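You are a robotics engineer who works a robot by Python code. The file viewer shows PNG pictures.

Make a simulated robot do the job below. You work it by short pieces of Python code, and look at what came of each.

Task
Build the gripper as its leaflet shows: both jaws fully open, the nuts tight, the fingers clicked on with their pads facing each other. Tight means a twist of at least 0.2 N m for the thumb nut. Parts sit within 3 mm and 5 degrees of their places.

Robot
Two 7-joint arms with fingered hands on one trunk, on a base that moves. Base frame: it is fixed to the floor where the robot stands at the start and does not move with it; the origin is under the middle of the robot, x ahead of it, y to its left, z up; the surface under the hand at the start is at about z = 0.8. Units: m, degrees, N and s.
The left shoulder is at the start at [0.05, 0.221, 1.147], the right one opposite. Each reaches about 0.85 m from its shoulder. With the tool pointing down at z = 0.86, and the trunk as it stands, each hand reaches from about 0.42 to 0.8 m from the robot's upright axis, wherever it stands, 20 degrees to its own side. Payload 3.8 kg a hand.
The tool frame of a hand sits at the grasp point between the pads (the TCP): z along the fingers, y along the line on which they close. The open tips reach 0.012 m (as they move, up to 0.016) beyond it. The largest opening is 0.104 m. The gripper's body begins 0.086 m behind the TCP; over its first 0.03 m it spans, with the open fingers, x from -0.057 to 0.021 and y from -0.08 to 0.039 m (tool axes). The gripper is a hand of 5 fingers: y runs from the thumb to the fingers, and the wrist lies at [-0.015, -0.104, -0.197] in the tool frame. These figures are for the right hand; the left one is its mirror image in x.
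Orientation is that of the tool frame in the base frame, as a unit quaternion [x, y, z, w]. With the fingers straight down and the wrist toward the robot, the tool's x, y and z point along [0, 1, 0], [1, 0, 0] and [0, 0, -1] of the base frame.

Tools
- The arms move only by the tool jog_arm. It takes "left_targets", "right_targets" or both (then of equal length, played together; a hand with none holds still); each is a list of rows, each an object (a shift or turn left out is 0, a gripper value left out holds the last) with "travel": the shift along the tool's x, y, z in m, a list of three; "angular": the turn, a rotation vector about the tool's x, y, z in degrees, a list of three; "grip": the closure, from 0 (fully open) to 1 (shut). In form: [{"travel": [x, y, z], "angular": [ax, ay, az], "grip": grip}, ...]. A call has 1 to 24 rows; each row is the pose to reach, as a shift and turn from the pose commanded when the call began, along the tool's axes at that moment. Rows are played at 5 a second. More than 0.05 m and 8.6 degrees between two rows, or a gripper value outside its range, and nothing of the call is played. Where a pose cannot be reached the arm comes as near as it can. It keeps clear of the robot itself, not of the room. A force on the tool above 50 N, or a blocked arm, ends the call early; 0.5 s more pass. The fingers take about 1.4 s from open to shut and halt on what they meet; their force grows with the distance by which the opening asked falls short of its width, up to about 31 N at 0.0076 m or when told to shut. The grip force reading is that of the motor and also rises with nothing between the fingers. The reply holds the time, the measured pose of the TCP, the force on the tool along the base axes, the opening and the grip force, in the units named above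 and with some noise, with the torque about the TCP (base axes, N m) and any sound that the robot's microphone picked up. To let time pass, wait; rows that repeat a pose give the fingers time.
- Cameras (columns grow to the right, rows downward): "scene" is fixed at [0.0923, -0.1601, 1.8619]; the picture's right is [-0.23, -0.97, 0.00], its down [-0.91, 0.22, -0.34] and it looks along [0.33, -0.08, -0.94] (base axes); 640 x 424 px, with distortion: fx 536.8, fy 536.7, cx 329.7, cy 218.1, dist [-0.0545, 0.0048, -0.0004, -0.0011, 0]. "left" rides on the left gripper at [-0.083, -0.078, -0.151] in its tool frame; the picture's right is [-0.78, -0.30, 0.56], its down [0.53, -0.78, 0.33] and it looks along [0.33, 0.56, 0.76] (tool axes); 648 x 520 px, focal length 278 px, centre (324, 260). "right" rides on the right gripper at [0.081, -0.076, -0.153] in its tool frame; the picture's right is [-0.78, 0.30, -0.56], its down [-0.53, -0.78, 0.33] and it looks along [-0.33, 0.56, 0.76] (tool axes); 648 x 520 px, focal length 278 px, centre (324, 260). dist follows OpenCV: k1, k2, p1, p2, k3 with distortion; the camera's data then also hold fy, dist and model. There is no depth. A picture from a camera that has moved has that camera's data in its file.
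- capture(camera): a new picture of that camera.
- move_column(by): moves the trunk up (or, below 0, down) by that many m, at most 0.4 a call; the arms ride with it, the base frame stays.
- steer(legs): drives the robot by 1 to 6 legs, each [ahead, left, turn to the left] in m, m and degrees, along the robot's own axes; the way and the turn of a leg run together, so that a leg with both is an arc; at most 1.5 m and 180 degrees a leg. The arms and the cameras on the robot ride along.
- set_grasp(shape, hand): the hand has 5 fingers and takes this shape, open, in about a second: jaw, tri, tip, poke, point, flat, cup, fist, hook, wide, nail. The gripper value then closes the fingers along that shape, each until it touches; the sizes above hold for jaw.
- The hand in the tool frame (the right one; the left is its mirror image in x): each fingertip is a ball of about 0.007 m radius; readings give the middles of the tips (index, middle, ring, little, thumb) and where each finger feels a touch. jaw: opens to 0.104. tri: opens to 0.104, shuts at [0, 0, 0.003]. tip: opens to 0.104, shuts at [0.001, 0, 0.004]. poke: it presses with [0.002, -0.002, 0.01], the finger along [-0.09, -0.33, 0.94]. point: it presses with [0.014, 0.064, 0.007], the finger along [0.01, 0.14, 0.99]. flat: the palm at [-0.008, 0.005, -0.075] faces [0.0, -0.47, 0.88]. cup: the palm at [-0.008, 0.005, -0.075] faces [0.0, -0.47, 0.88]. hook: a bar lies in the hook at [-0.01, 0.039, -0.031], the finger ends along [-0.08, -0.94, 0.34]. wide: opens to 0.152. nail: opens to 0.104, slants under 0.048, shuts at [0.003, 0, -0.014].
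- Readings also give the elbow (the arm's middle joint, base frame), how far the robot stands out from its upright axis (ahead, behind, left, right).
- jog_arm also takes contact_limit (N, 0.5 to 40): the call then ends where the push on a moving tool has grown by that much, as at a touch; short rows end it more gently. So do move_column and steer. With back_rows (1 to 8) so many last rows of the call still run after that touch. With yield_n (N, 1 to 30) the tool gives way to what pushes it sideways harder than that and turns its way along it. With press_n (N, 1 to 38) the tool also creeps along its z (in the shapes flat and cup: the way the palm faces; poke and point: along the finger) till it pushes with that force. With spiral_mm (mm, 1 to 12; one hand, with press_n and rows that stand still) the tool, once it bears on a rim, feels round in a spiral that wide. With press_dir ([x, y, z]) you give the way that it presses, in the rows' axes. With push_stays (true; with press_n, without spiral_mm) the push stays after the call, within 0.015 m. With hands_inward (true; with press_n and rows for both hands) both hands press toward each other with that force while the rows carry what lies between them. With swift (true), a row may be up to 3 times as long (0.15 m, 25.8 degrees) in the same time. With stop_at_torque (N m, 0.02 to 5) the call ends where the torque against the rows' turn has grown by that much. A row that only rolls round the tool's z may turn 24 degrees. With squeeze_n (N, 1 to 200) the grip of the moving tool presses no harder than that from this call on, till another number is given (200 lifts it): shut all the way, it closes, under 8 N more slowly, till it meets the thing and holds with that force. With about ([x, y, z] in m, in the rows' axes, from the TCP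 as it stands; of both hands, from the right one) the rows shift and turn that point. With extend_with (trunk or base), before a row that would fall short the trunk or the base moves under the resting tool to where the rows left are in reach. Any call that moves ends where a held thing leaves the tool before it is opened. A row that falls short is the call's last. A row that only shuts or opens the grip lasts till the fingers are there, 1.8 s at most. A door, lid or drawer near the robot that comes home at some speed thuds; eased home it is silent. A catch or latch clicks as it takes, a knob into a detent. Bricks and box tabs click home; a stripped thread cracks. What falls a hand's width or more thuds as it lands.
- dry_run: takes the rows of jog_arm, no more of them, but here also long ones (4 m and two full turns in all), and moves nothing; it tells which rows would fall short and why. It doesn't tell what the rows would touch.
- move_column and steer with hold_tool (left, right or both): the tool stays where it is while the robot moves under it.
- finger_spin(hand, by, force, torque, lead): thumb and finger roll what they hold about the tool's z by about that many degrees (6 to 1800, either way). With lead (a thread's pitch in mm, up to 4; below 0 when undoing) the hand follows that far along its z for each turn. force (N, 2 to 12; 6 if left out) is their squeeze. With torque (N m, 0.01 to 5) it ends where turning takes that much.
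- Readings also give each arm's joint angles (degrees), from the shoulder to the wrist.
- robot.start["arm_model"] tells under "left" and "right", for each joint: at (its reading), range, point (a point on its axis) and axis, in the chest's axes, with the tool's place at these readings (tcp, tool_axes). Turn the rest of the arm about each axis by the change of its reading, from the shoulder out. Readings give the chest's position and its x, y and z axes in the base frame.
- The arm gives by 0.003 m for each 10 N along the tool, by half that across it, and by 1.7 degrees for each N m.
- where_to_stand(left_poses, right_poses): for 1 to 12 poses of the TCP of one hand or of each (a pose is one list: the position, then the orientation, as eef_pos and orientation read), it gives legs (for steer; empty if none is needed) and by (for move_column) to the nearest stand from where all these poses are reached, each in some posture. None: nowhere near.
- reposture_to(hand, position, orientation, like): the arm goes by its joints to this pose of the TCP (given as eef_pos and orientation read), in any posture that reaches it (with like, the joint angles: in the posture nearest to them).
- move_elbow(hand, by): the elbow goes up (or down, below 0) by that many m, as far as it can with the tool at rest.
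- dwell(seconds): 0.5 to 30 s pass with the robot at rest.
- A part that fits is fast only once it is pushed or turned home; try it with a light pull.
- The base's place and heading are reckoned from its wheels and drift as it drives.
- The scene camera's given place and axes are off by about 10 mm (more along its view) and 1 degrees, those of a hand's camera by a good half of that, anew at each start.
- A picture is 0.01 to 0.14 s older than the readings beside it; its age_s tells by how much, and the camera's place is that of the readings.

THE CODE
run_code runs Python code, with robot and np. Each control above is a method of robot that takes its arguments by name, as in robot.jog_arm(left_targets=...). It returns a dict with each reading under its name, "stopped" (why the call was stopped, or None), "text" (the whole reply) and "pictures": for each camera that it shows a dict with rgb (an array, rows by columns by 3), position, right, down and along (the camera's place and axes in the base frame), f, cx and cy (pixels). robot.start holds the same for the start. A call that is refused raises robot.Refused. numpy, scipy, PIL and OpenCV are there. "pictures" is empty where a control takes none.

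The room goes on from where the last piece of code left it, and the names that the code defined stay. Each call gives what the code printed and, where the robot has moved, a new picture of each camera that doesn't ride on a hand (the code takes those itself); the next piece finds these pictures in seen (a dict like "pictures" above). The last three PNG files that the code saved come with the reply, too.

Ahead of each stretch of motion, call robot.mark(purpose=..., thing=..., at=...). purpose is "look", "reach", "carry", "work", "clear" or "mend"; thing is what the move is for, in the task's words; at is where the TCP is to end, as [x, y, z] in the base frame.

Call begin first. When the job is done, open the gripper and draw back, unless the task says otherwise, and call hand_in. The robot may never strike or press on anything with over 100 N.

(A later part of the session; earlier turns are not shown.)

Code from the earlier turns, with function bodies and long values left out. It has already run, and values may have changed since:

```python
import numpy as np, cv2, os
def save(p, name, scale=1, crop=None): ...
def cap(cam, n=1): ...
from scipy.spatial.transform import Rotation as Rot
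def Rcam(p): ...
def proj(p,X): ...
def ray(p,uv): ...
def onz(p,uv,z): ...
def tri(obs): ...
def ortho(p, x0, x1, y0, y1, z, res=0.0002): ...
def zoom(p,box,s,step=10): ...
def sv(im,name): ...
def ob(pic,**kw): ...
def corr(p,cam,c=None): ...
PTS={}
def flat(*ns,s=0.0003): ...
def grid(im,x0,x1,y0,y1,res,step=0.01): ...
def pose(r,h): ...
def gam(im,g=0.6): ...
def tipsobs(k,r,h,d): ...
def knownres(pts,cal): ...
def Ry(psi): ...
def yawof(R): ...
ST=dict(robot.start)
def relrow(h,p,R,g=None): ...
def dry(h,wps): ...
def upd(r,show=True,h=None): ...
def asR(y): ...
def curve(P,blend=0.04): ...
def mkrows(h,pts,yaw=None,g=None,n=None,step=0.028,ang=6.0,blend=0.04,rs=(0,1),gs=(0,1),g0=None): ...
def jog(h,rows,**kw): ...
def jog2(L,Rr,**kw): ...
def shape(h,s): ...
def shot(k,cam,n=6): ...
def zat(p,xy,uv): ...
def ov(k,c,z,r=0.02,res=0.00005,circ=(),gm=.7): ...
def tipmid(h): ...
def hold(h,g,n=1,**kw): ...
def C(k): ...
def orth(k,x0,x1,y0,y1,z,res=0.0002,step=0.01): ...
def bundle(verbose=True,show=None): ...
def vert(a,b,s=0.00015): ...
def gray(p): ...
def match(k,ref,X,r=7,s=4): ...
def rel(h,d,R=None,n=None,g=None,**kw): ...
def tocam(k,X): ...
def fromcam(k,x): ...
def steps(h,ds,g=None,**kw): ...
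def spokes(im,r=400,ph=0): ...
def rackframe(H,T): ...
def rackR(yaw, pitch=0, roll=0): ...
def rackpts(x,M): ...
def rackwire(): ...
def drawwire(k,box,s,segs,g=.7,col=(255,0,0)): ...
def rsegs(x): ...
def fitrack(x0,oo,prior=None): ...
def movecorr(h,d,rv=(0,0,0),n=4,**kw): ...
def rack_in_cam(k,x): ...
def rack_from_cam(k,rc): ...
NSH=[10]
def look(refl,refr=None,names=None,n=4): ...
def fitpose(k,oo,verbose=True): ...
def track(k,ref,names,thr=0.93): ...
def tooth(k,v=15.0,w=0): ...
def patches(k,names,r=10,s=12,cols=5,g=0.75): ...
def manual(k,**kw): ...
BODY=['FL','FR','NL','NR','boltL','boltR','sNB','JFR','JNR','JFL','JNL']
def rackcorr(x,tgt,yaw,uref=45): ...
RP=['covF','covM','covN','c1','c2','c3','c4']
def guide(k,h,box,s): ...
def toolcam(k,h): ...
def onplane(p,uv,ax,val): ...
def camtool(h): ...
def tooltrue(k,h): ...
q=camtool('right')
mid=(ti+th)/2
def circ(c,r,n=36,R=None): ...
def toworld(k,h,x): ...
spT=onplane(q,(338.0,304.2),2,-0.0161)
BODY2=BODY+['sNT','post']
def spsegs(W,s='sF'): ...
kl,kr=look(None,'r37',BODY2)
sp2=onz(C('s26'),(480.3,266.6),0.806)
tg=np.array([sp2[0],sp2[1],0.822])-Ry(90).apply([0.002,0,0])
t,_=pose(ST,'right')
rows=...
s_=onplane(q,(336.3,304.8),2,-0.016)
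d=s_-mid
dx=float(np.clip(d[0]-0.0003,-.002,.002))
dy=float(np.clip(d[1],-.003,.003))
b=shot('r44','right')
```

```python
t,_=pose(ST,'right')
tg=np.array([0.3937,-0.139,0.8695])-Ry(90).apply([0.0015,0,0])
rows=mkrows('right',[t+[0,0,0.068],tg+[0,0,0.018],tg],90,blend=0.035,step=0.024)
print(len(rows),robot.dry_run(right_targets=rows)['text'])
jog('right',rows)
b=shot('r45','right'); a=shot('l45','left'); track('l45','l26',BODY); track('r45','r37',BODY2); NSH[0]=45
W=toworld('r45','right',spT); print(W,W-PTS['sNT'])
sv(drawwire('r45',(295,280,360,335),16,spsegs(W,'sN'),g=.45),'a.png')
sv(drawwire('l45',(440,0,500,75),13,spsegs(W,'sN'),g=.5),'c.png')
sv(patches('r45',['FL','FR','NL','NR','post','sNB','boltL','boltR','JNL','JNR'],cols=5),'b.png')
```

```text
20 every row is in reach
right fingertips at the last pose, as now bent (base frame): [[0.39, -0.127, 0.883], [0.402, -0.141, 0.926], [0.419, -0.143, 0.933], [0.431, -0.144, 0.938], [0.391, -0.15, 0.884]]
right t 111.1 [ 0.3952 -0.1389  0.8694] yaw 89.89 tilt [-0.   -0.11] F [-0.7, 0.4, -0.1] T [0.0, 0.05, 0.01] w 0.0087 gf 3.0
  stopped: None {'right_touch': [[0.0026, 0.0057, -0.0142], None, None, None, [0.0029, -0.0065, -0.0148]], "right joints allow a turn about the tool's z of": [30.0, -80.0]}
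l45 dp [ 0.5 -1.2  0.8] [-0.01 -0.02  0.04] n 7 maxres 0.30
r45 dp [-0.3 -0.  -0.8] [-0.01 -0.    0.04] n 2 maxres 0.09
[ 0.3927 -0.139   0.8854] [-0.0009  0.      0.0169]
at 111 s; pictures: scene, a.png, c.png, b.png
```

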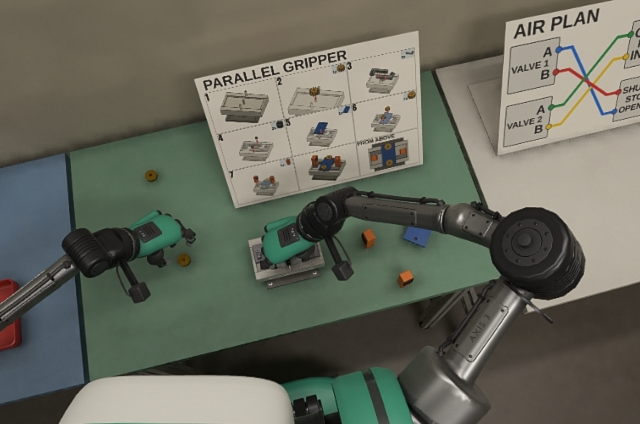

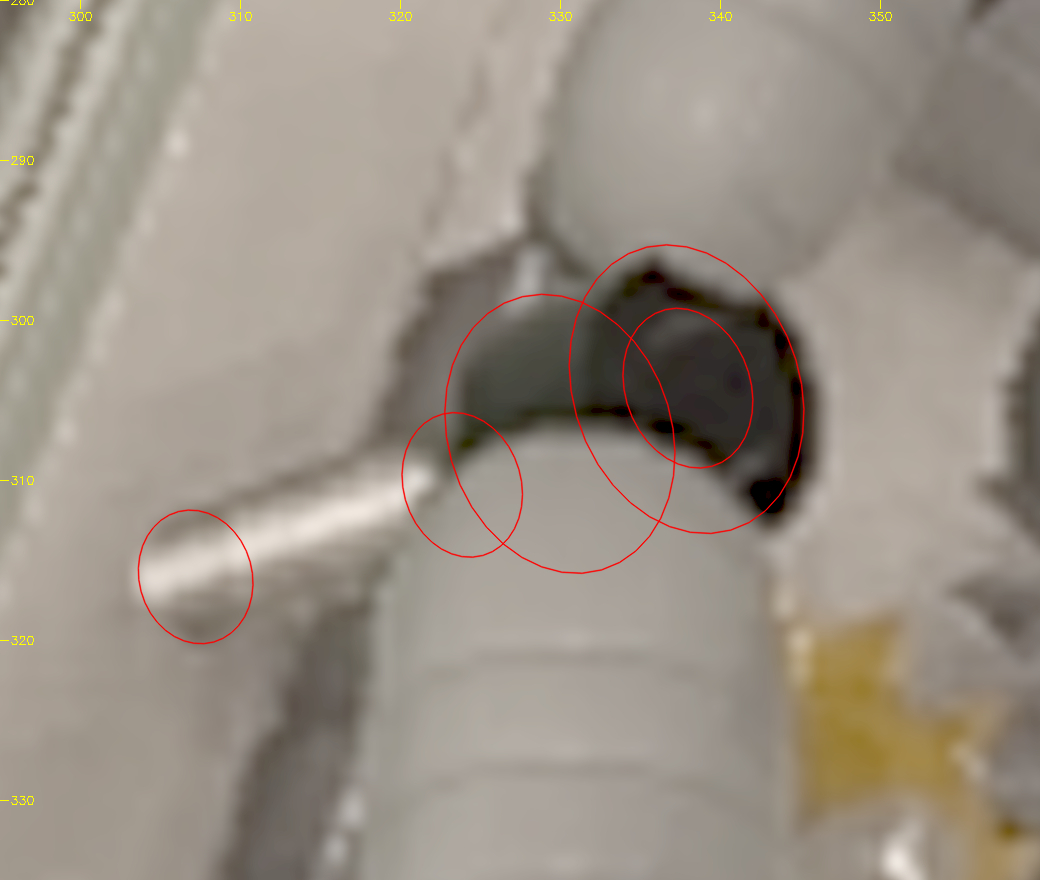

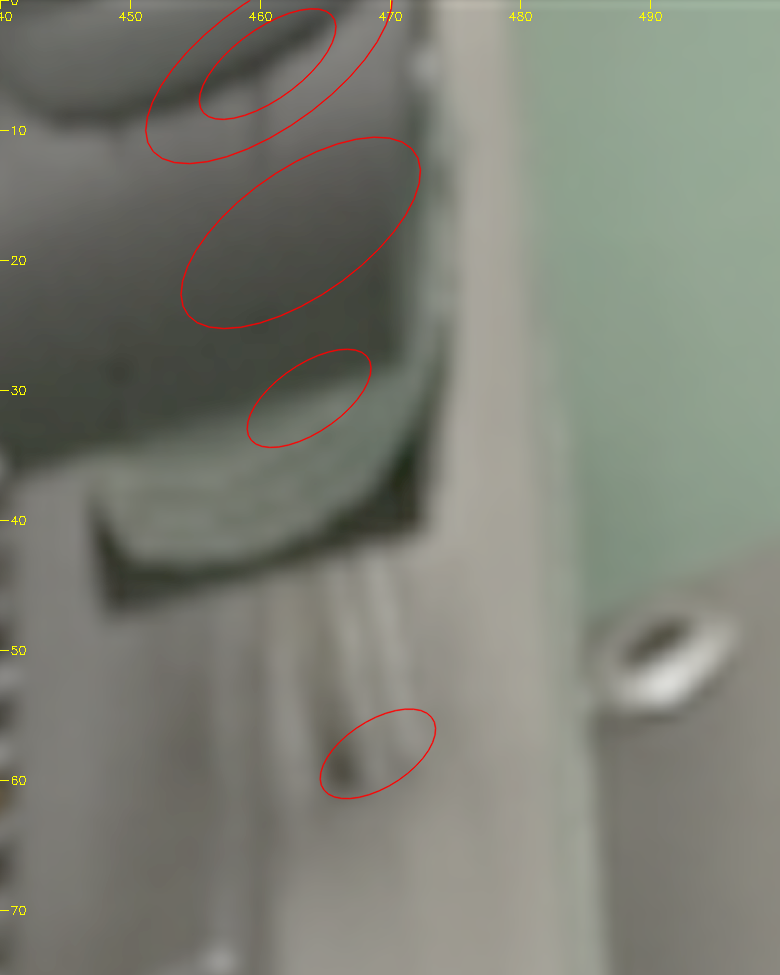

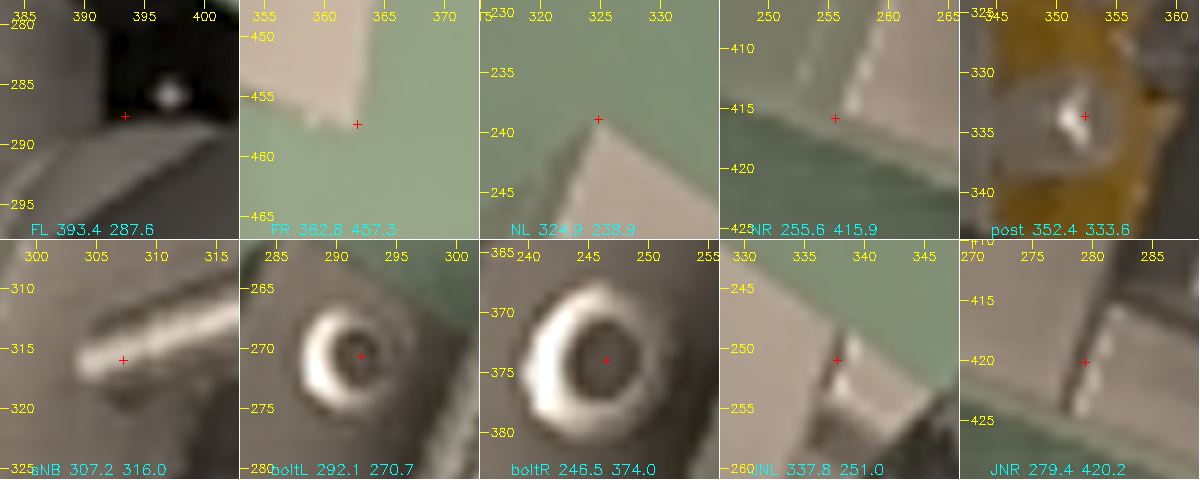

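```python
manual('r45',FR=(362.6,457.9),NL=(324.8,239),NR=(255.8,416),sNB=(307.3,316.1),boltL=(291.8,270.8),boltR=(246.3,374),post=(352.3,333.6))
spT2=onplane(q,(338.7,303.9),2,-0.0165); W=toworld('r45','right',spT2); d=PTS['sNT']-W; print(spT2,d,ST['right_joint angles'],ST['right_elbow'])
steps('right',[(d[0]*.7,d[1]*.7,-0.003),(d[0],d[1],-0.0062)])
kl,kr=look(None,'r45',BODY2)
W=toworld(kr,'right',spT2); d=PTS['sNT']-W; print(d)
sv(drawwire(kr,(295,280,360,335),16,spsegs(W,'sN'),g=.45),'a.png')
if np.linalg.norm(d[:2])<0.0012 and ST['right_width']>0.008:
    steps('right',[(d[0],d[1],-z) for z in (0.001,0.0025,0.004,0.005,0.006,0.008,0.010,0.012,0.0135)],contact_limit=1.5)
    kl,kr=look(None,'r45',BODY2)
    W=toworld(kr,'right',spT2); print(W-PTS['sNT'])
    sv(drawwire(kr,(295,280,360,335),16,spsegs(W,'sN'),g=.45),'b.png')
```

```text
r45 dp [-0.3  0.  -0.7] [0.02 0.01 0.  ] n 7 maxres 0.42
[ 0.0012 -0.0001 -0.0165] [ 0.0007 -0.0004 -0.0172] [-44.1, 127.9, 31.3, 118.6, 141.2, -33.2, -69.2] [0.2169, -0.445, 1.2454]
right t 111.9 [ 0.3955 -0.1381  0.8624] yaw 89.89 tilt [-0.   -0.11] F [0.7, 0.1, -0.1] T [0.01, 0.02, 0.0] w 0.0087 gf 3.2
  stopped: None {'right_touch': [[0.002, 0.0057, -0.0137], None, None, None, [0.0018, -0.0062, -0.0151]], "right joints allow a turn about the tool's z of": [40.0, -80.0]}
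r46 dp [0.2 0.1 0.4] [-0.06  0.04  0.04] n 8 maxres 0.21
[ 0.0001 -0.0005 -0.0104]
right t 113.7 [ 0.3958 -0.1388  0.8574] yaw 89.89 tilt [-0.   -0.11] F [0.4, 0.8, 0.3] T [0.0, 0.01, -0.01] w 0.0088 gf 3.6
  stopped: stopped in row 7 (right hand): the force on the tool changed by as much as was asked; the commanded pose now lies on the row's line, as far along as the tool got {'right_touch': [[0.0019, 0.006, -0.0144], None, None, None, [0.0016, -0.0053, -0.0151]], "right joints allow a turn about the tool's z of": [30.0, -80.0], 'stopped in row 7 (right hand)': "the force on the tool changed by as much as was asked; the commanded pose now lies on the row's line, as far along as the tool got"}
r47 dp [ 0.4  0.7 -0.8] [-0.12  0.03  0.02] n 7 maxres 0.14
[ 0.0002 -0.0004  0.0054]
at 114 s; pictures: scene, a.png, b.png
```

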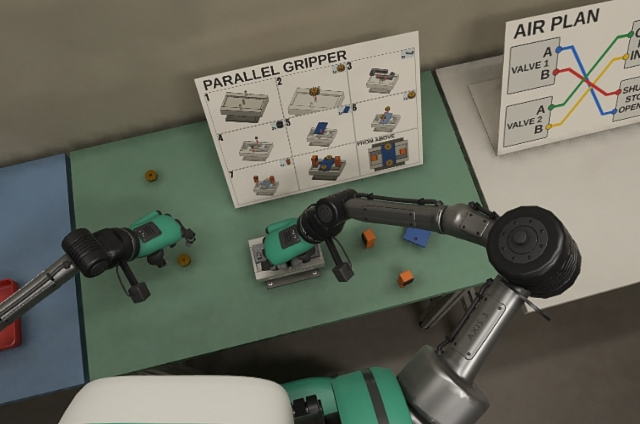

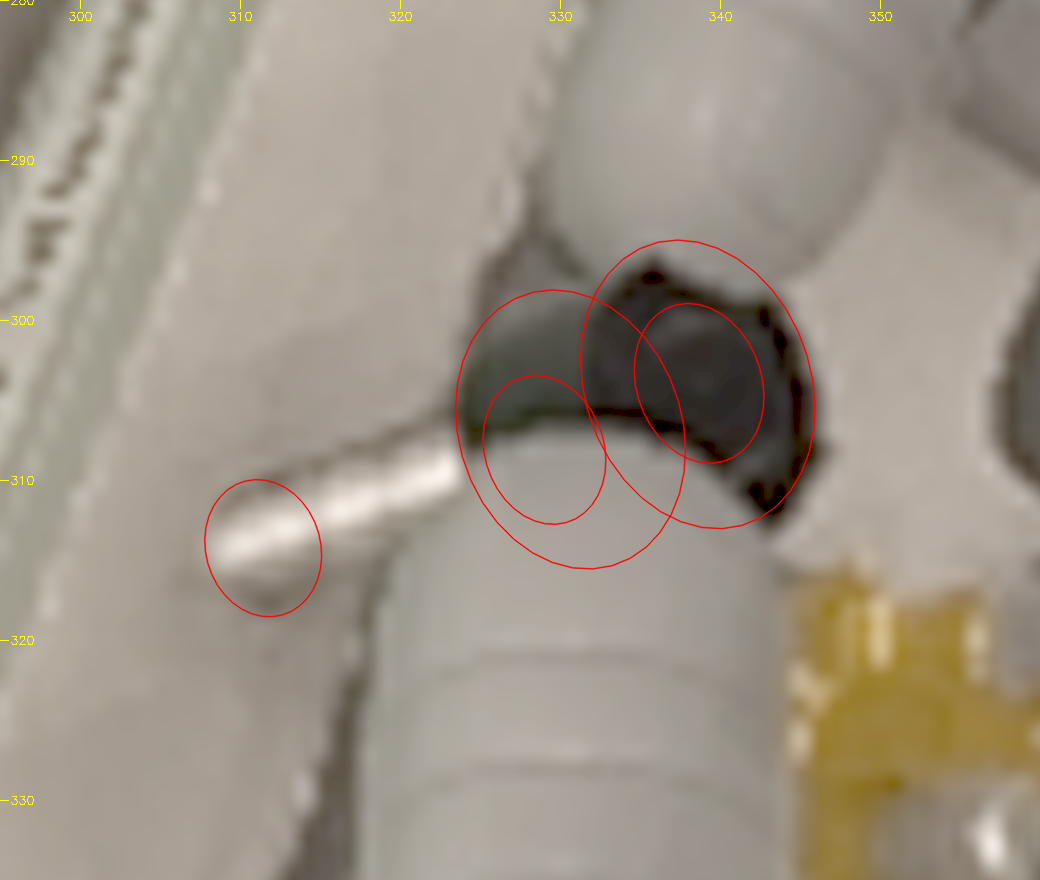

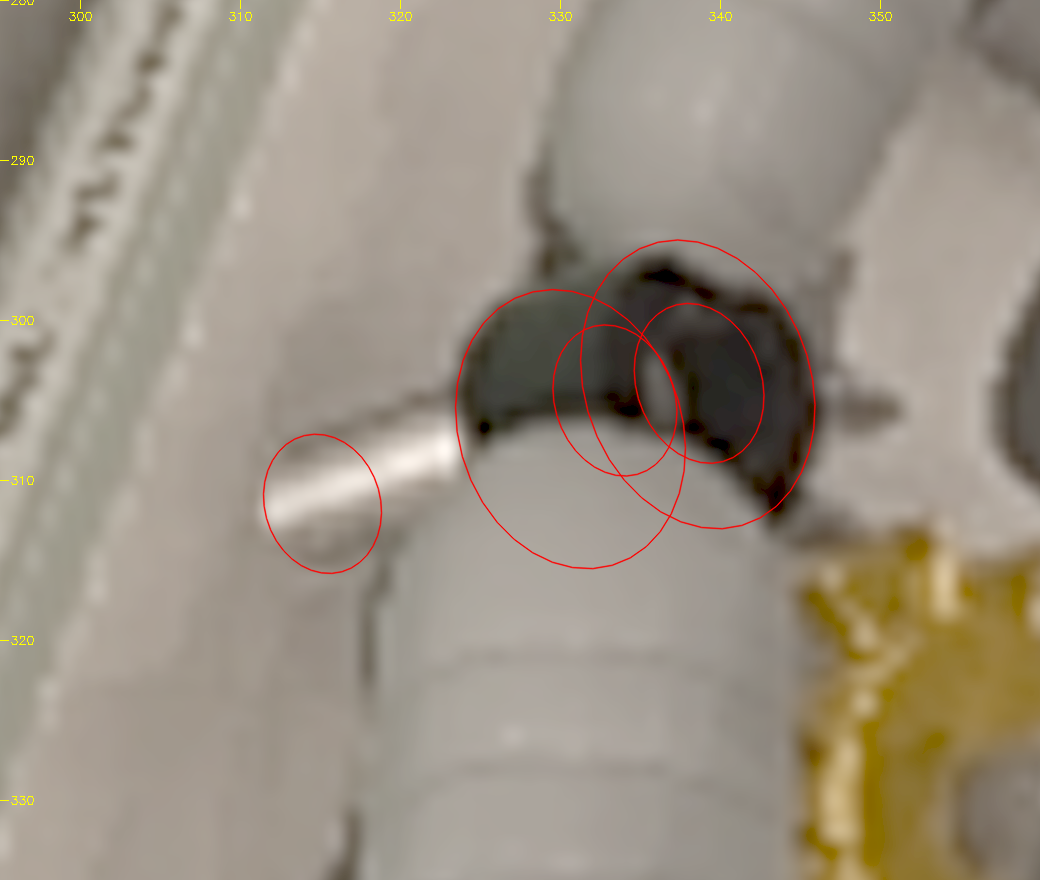

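```python
steps('right',[(-0.0001,0.0004,-z) for z in (0.0005,0.002,0.0035,0.005,0.007,0.009)],contact_limit=2.5)
kl,kr=look(None,'r45',BODY2)
W=toworld(kr,'right',spT2); print(W-PTS['sNT'])
sv(drawwire(kr,(295,280,360,335),16,spsegs(W,'sN'),g=.45),'b.png')
print({k:PTS[k] for k in ('covF','covM','covN','c1','c2','c3','c4')})
sv(orth('r26',.365,.48,-.48,-.365,PTS['covM'][2],0.0001),'a.png')
```

```text
right t 115.4 [ 0.3955 -0.139   0.8506] yaw 89.89 tilt [-0.   -0.11] F [0.2, 0.7, -0.3] T [-0.01, -0.01, 0.02] w 0.0087 gf 3.1
  stopped: None {'right_touch': [[0.0014, 0.0061, -0.0141], None, None, None, [0.0025, -0.0062, -0.0152]], "right joints allow a turn about the tool's z of": [30.0, -70.0]}
r48 dp [ 0.   0.4 -1.3] [-0.08  0.01  0.02] n 5 maxres 0.26
[-0.0001 -0.0001 -0.0026]
{'covF': array([ 0.448 , -0.443 ,  0.8186]), 'covM': array([ 0.4221, -0.4227,  0.8186]), 'covN': array([ 0.3962, -0.4024,  0.8186]), 'c1': array([ 0.3749, -0.4155,  0.8186]), 'c2': array([ 0.4038, -0.3778,  0.8186]), 'c3': array([ 0.4697, -0.4296,  0.8185]), 'c4': array([ 0.4404, -0.4671,  0.8186])}
at 115 s; pictures: scene, b.png, a.png
```

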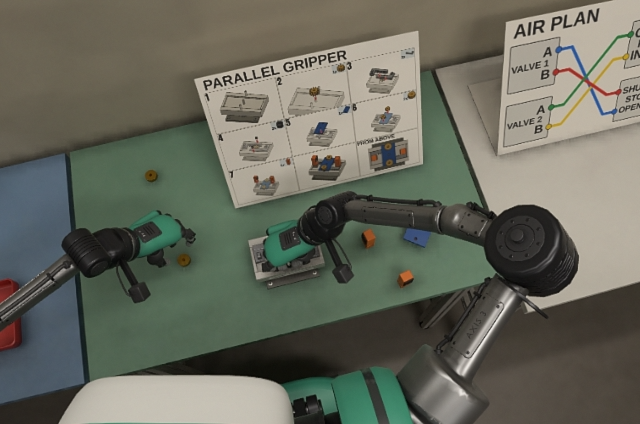

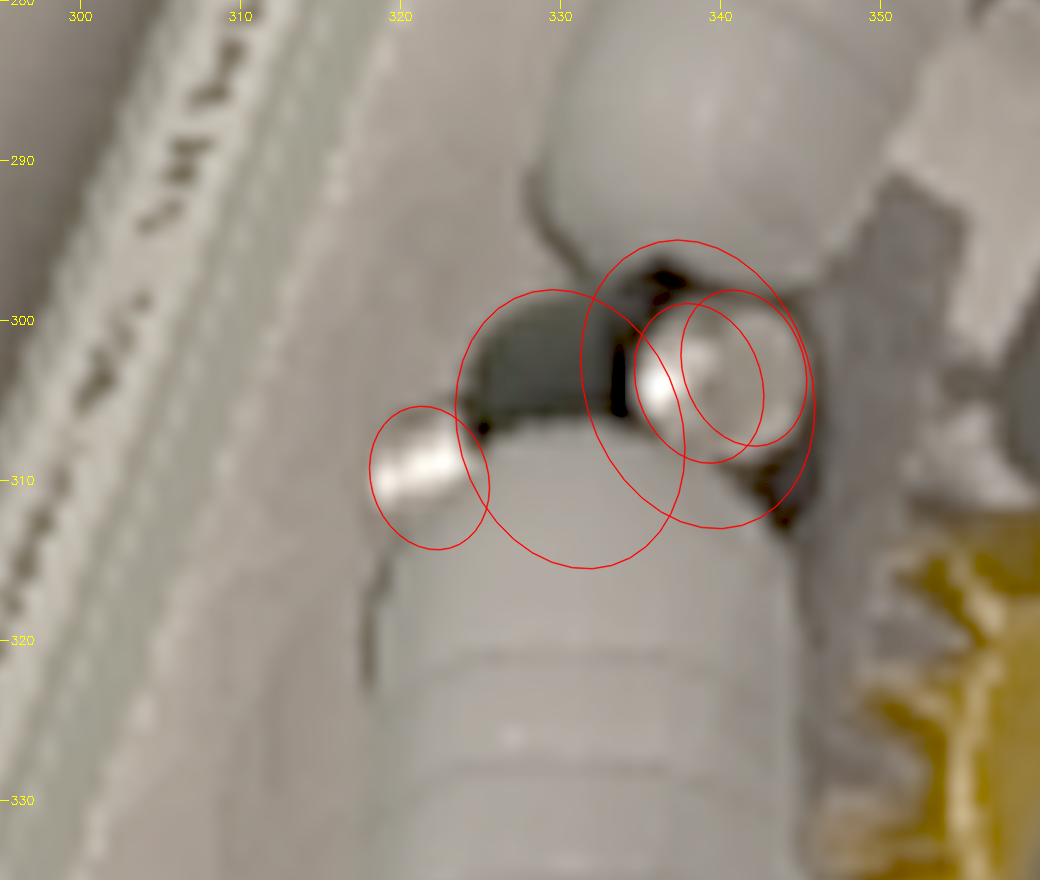

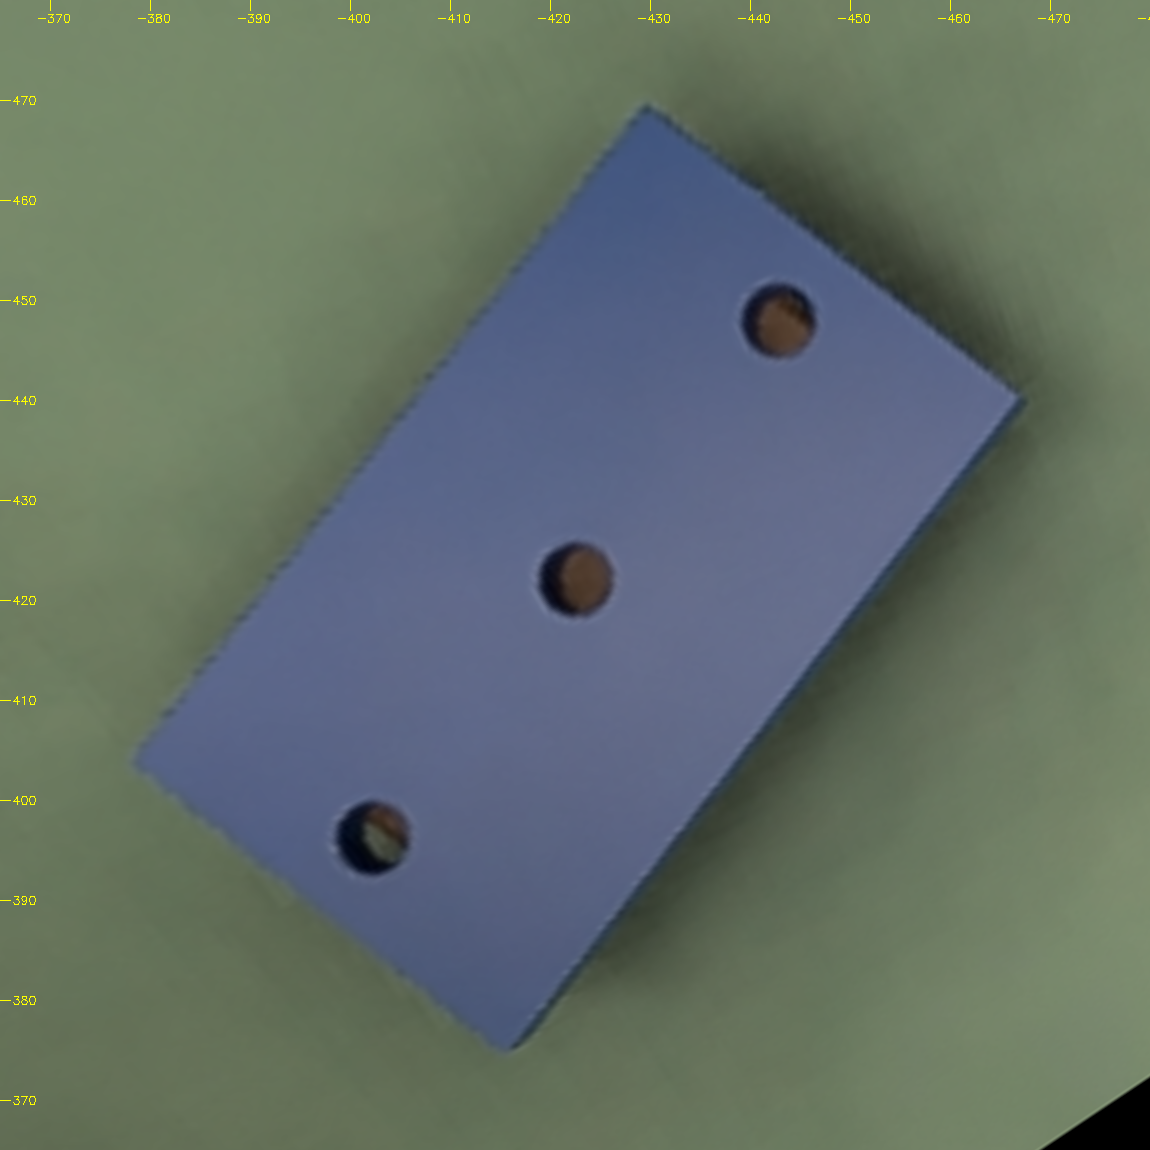

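```python
print('cover thickness',zat(C('l4'),PTS['c2'],(482.8,101.4)),zat(C('l4'),PTS['c3'],(428.2,74)),zat(C('l4'),PTS['c1'],(527,60.6)))
robot.mark(purpose='clear',thing='second spacer',at=[0.3955,-0.15,0.89])
hold('right',0.80)
kl,kr=look(None,'r45',BODY2)
sv(drawwire(kr,(295,280,360,335),16,spsegs(PTS['sNB']+[0,0,.0085],'sN'),g=.45),'a.png')
t,_=pose(ST,'right'); cm=PTS['covM']
robot.mark(purpose='reach',thing='cover plate',at=[cm[0],cm[1],0.82])
rows=mkrows('right',[t+[0,0,0.06],(cm[0],cm[1],0.905),(cm[0],cm[1],0.875)],51.9,blend=0.035,step=0.028,rs=(0.1,0.9),g=0.4,gs=(0.15,0.8))
print(len(rows),robot.dry_run(right_targets=rows)['text'])
jog('right',rows)
print(ST['right_joint angles'],ST['right_elbow'],np.array(ST['right_fingertips'])[[0,4]])
b=shot('r50','right'); a=shot('l50','left'); track('l50','l26',BODY); track('r50','r26',RP); NSH[0]=50
sv(drawwire('l50',(360,10,500,125),8,spsegs(PTS['sNB']+[0,0,.0085],'sN'),g=.5),'b.png')
sv(gam(zoom(b,(240,200,420,440),5),.7),'c.png')
```

```text
cover thickness (np.float64(0.8127763949322042), array([-1.3,  0.2])) (np.float64(0.8132379847434247), array([-0.6,  0.2])) (np.float64(0.8131871943458854), array([0.2, 0. ]))
right t 116.9 [ 0.3954 -0.1389  0.8504] yaw 89.89 tilt [-0.   -0.11] F [-0.3, 0.2, 0.3] T [-0.01, 0.02, 0.05] w 0.0211 gf 0.1
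  stopped: None {'left_mean force': [-0.09, 0.21, -0.02], 'right_mean force': [-0.02, 0.19, -0.09], "right joints allow a turn about the tool's z of": [30.0, -70.0]}
r49 dp [-0.   0.3 -1.2] [-0.08  0.    0.03] n 6 maxres 0.24
14 every row is in reach
right fingertips at the last pose, as now bent (base frame): [[0.432, -0.406, 0.887], [0.428, -0.431, 0.92], [0.439, -0.443, 0.929], [0.447, -0.451, 0.935], [0.41, -0.435, 0.888]]
right t 120.2 [ 0.4221 -0.4221  0.8733] yaw 52.44 tilt [0.11 0.33] F [0.2, -0.6, 0.0] T [0.0, -0.01, -0.02] w 0.063 gf 0.1
  stopped: None {"right joints allow a turn about the tool's z of": [60.0, -140.0]}
[16.4, 103.3, -31.4, 100.8, 138.8, -45.9, -71.3] [0.0686, -0.5099, 1.202] [[-0.0004  0.0379 -0.0025]
 [ 0.001  -0.0395 -0.0039]]
l50 dp [ 0.3 -1.   0.4] [-0.04 -0.    0.02] n 8 maxres 0.13
r50 no match
at 120 s; pictures: scene, a.png, b.png, c.png
```

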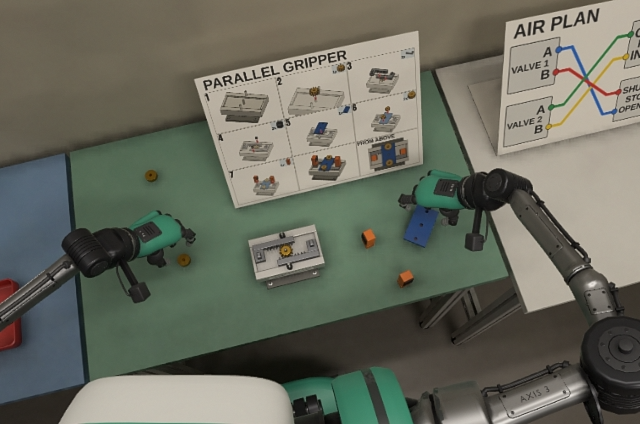

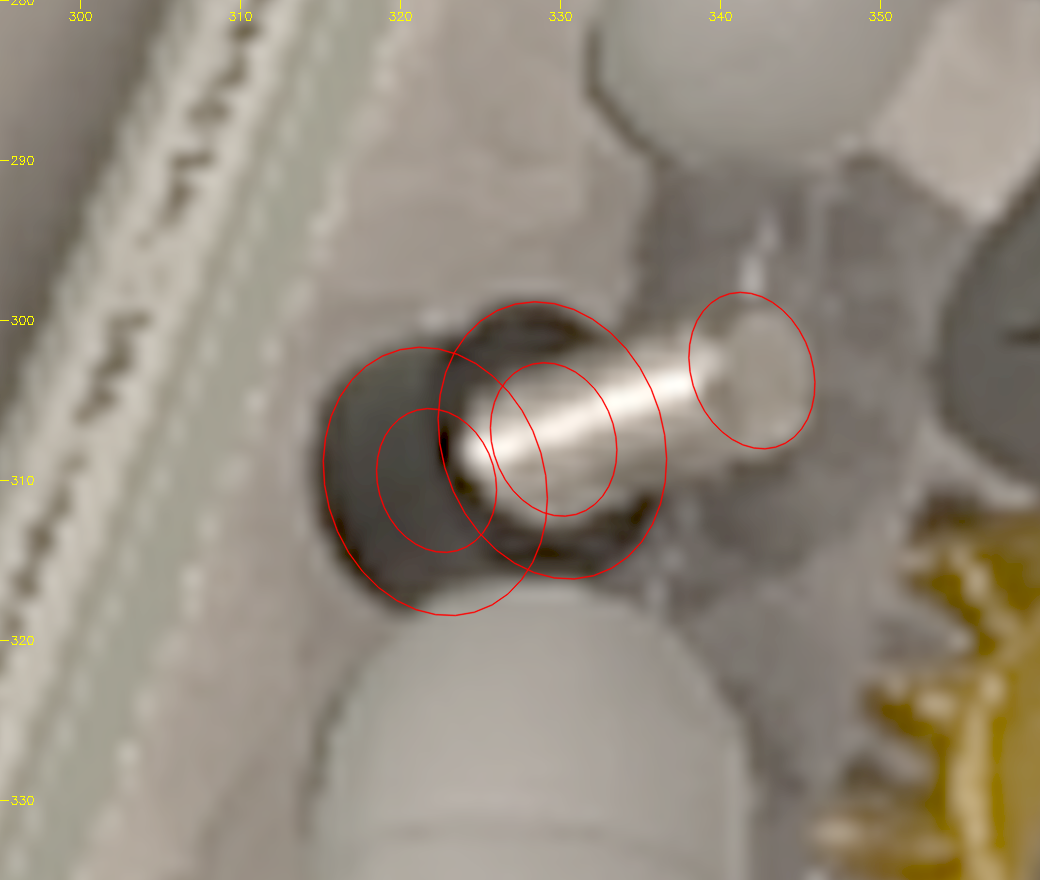

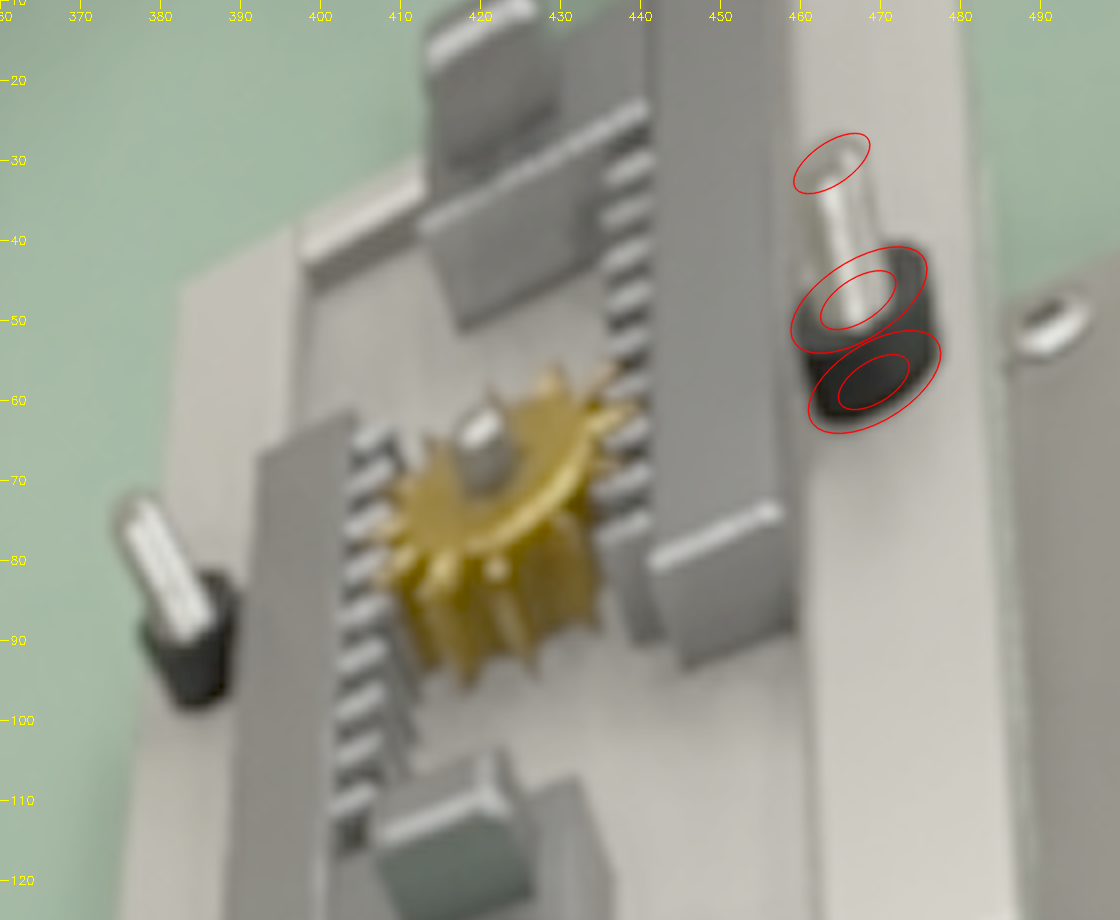

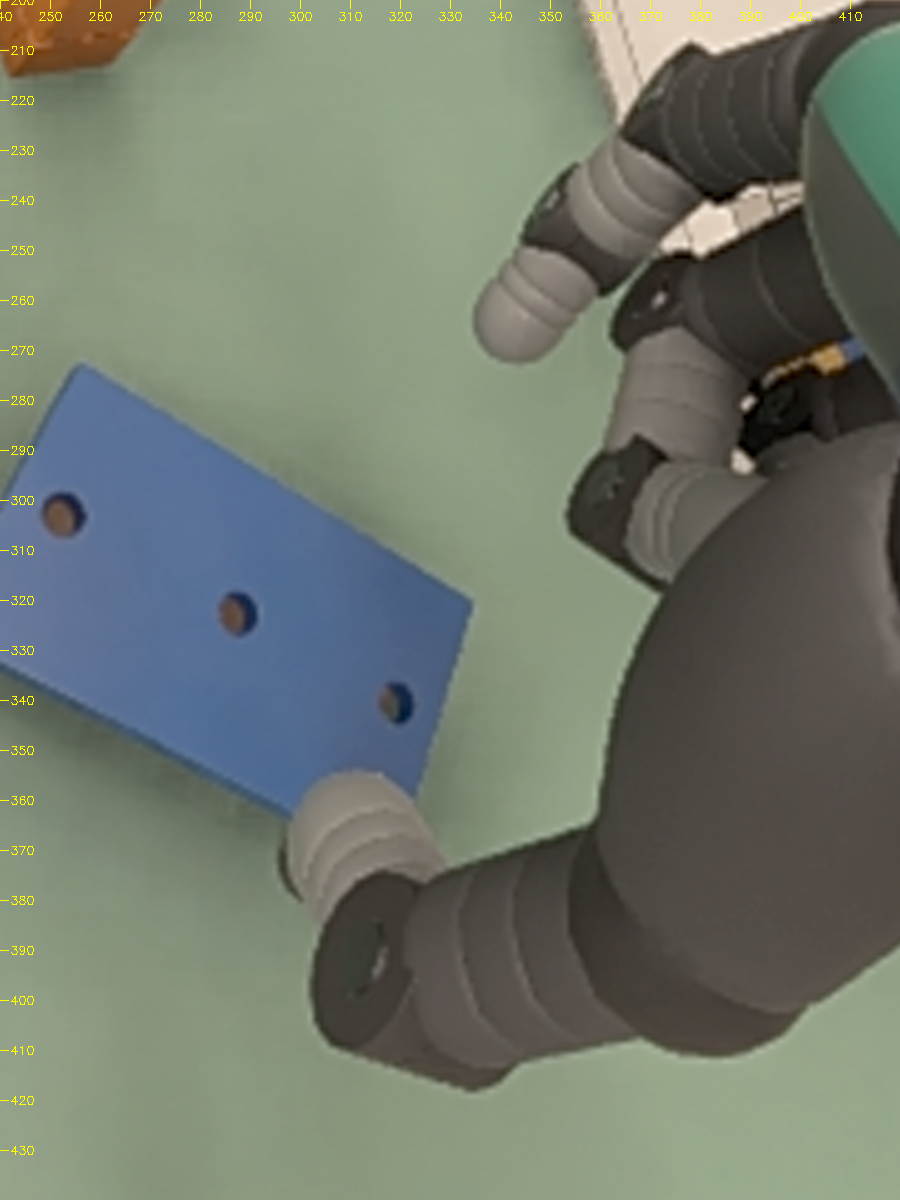

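```python
shape('right','tip')
manual('r50',covN=(252.7,302.9),covM=(287.6,322.6),covF=(319.2,340.6),c2=(255.3,272.5),c3=(334.8,320.8))
tt,RR=tooltrue('r50','right'); print(tt,yawof(RR))
tg=np.array([cm[0],cm[1],0.832])-Ry(51.9).apply([-0.0002,0,0]); d=tg-tt; print(d)
t,_=pose(ST,'right')
jog('right',mkrows('right',[t+d],Rot.from_euler('z',51.9-yawof(RR),degrees=True)*Ry(yawof(pose(ST,'right')[1])),g=0.39,n=6,gs=(0,0.8)))
b=shot('r51','right'); track('r51','r50',RP); NSH[0]=51
print(tooltrue('r51','right')[0],np.array(ST['right_fingertips'])[[0,4]])
sv(gam(zoom(b,(240,220,400,420),6),.7),'c.png')
```

```text
right t 121.1 [ 0.4226 -0.4223  0.8731] yaw 52.55 tilt [0.18 0.18] F [-0.3, 0.9, -0.1] T [0.03, -0.03, 0.02] w 0.0972 gf 0.0
[[-0.0004  0.0557  0.0027]
 [-0.0094 -0.0036 -0.047 ]
 [-0.0247 -0.0072 -0.0545]
 [-0.0361 -0.0075 -0.0617]
 [-0.0004 -0.0593  0.0021]]
r50 dp [ 0.3 -0.2  0.1] [0.02 0.01 0.01] n 5 maxres 0.71
[ 0.4219 -0.4232  0.8733] 52.480670113173936
[ 0.0001  0.0006 -0.0413]
right t 122.8 [ 0.4226 -0.422   0.8311] yaw 51.35 tilt [-0.04 -0.11] F [0.3, 0.3, -0.3] T [0.02, 0.04, 0.02] w 0.0652 gf 2.9
  stopped: None {"right joints allow a turn about the tool's z of": [60.0, -140.0]}
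r51 dp [0.8 0.5 0.3] [-0.03  0.03  0.01] n 4 maxres 0.13
[ 0.4231 -0.422   0.8314] [[-0.0005  0.0391  0.0041]
 [ 0.     -0.0389  0.0029]]
at 123 s; pictures: scene, c.png
```

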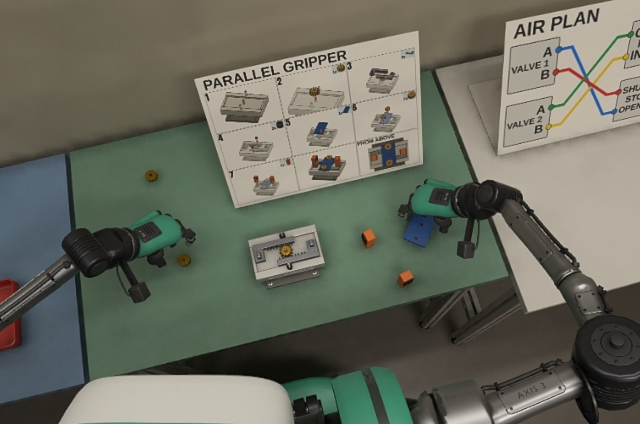

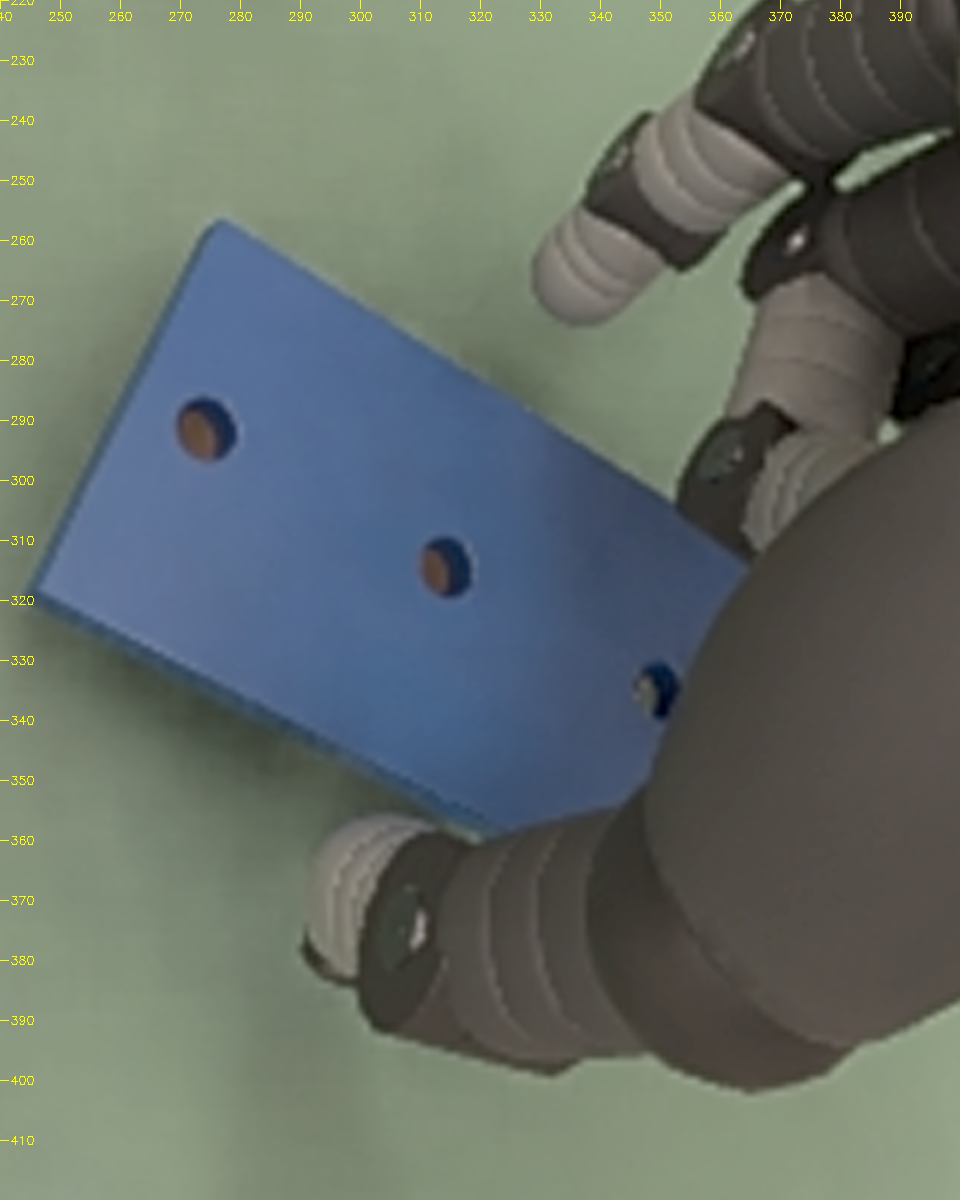

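```python
tt,RR=tooltrue('r51','right')
d=np.array([cm[0],cm[1],0.8188])-Ry(51.9).apply([-0.0002,0,0])-tt; print(d,yawof(RR))
movecorr('right',d,(0,0,51.9-yawof(RR)),n=3)
kl,kr=look(None,'r51',RP); print(tooltrue(kr,'right')[0])
hold('right',1.0,squeeze_n=8)
print(np.array(ST['right_fingertips'])[[0,4]])
b=shot('r53','right'); NSH[0]=53
sv(gam(zoom(b,(240,220,400,420),6),.7),'c.png')
```

```text
[-0.0012 -0.0007 -0.0126] 51.41297254327403
right t 123.8 [ 0.4232 -0.4227  0.8195] yaw 51.93 tilt [0. 0.] F [-0.4, 0.0, 0.1] T [-0.01, 0.01, 0.0] w 0.0644 gf 0.0
  stopped: None {"right joints allow a turn about the tool's z of": [60.0, -140.0]}
r52 dp [ 0.4 -0.9 -0.4] [ 0.04  0.01 -0.01] n 4 maxres 0.15
[ 0.4224 -0.4224  0.8194]
right t 125.6 [ 0.4231 -0.4226  0.8194] yaw 51.93 tilt [0. 0.] F [-0.1, 0.3, -0.1] T [0.01, 0.0, -0.02] w 0.0423 gf 8.0
  stopped: None {'left_mean force': [-0.02, -0.03, -0.03], 'right_mean force': [-0.12, 0.04, 0.03], 'right_touch': [[0.0002, 0.0221, 0.0038], None, None, None, [-0.0002, -0.0265, 0.0027]], "right joints allow a turn about the tool's z of": [60.0, -140.0]}
[[ 0.0003  0.0271  0.0046]
 [-0.0004 -0.0308  0.0026]]
at 126 s; pictures: scene, c.png
```

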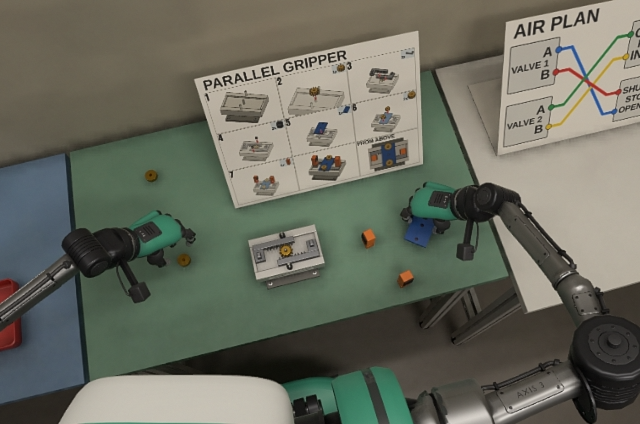

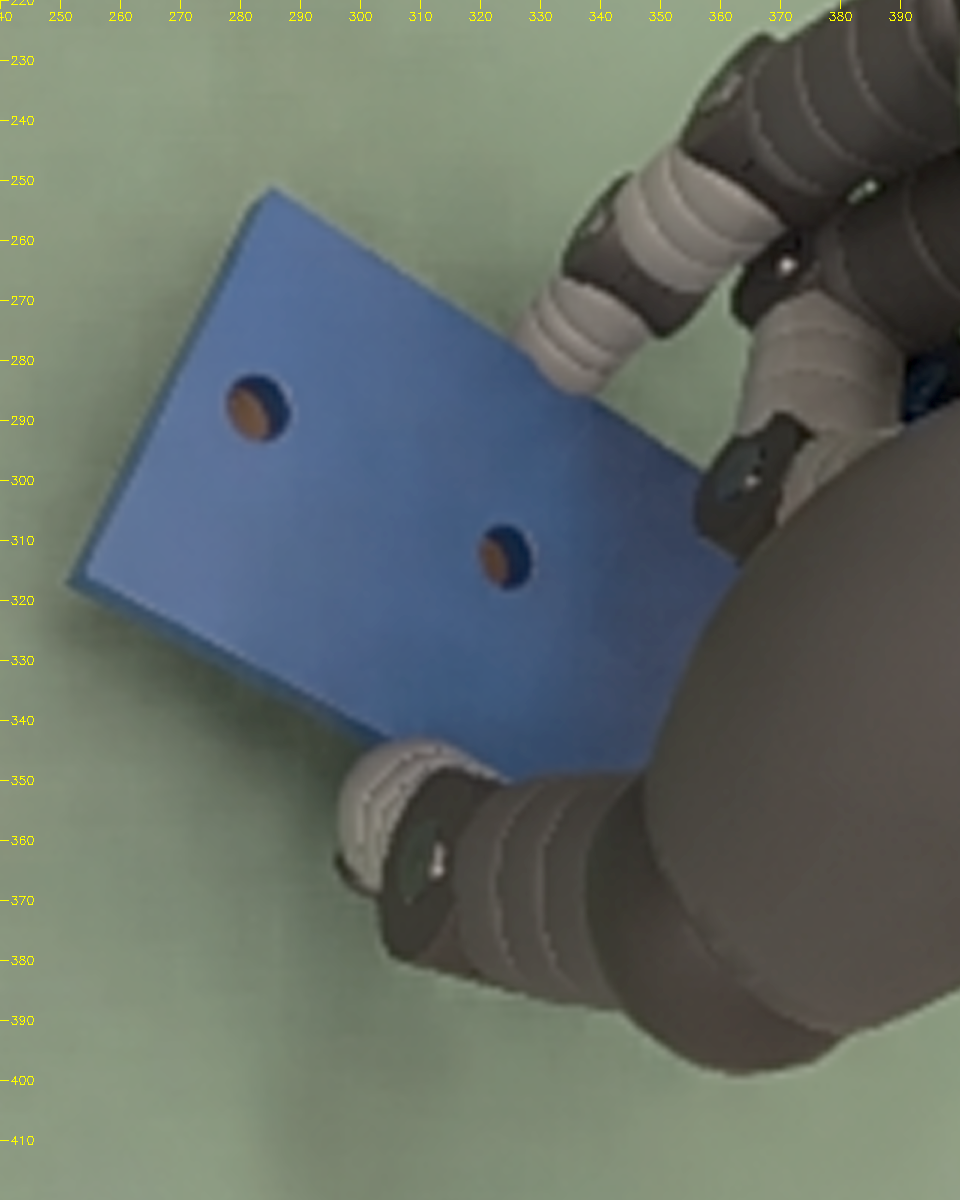

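```python
robot.mark(purpose='carry',thing='cover plate',at=[0.4266,-0.137,0.86])
steps('right',[(0,0,0.003),(0,0,0.010),(0,0,0.02),(0,0,0.03)])
b=shot('r54','right'); NSH[0]=54
print(np.array(ST['right_fingertips'])[[0,4]])
sv(gam(zoom(b,(240,220,400,420),6),.7),'c.png')
for y in (90,):
    print(dry('right',[((0.4221,-0.4227,0.9),60),((0.4266,-0.139,0.9),y),((0.4266,-0.139,0.86),y)])['text'])
```

```text
right t 126.9 [ 0.4211 -0.4234  0.8489] yaw 51.93 tilt [0. 0.] F [0.7, -0.2, -0.5] T [-0.01, 0.0, 0.01] w 0.0418 gf 7.7
  stopped: None {'right_touch': [[0.0, 0.0225, 0.004], None, None, None, [0.0, -0.0261, 0.0026]], "right joints allow a turn about the tool's z of": [60.0, -140.0]}
[[ 0.0003  0.0271  0.0046]
 [-0.0004 -0.0308  0.0026]]
every row is in reach
right fingertips at the last pose, as now bent (base frame): [[0.426, -0.111, 0.856], [0.435, -0.141, 0.919], [0.452, -0.143, 0.926], [0.464, -0.144, 0.93], [0.427, -0.169, 0.857]]
at 127 s; pictures: scene, c.png
```

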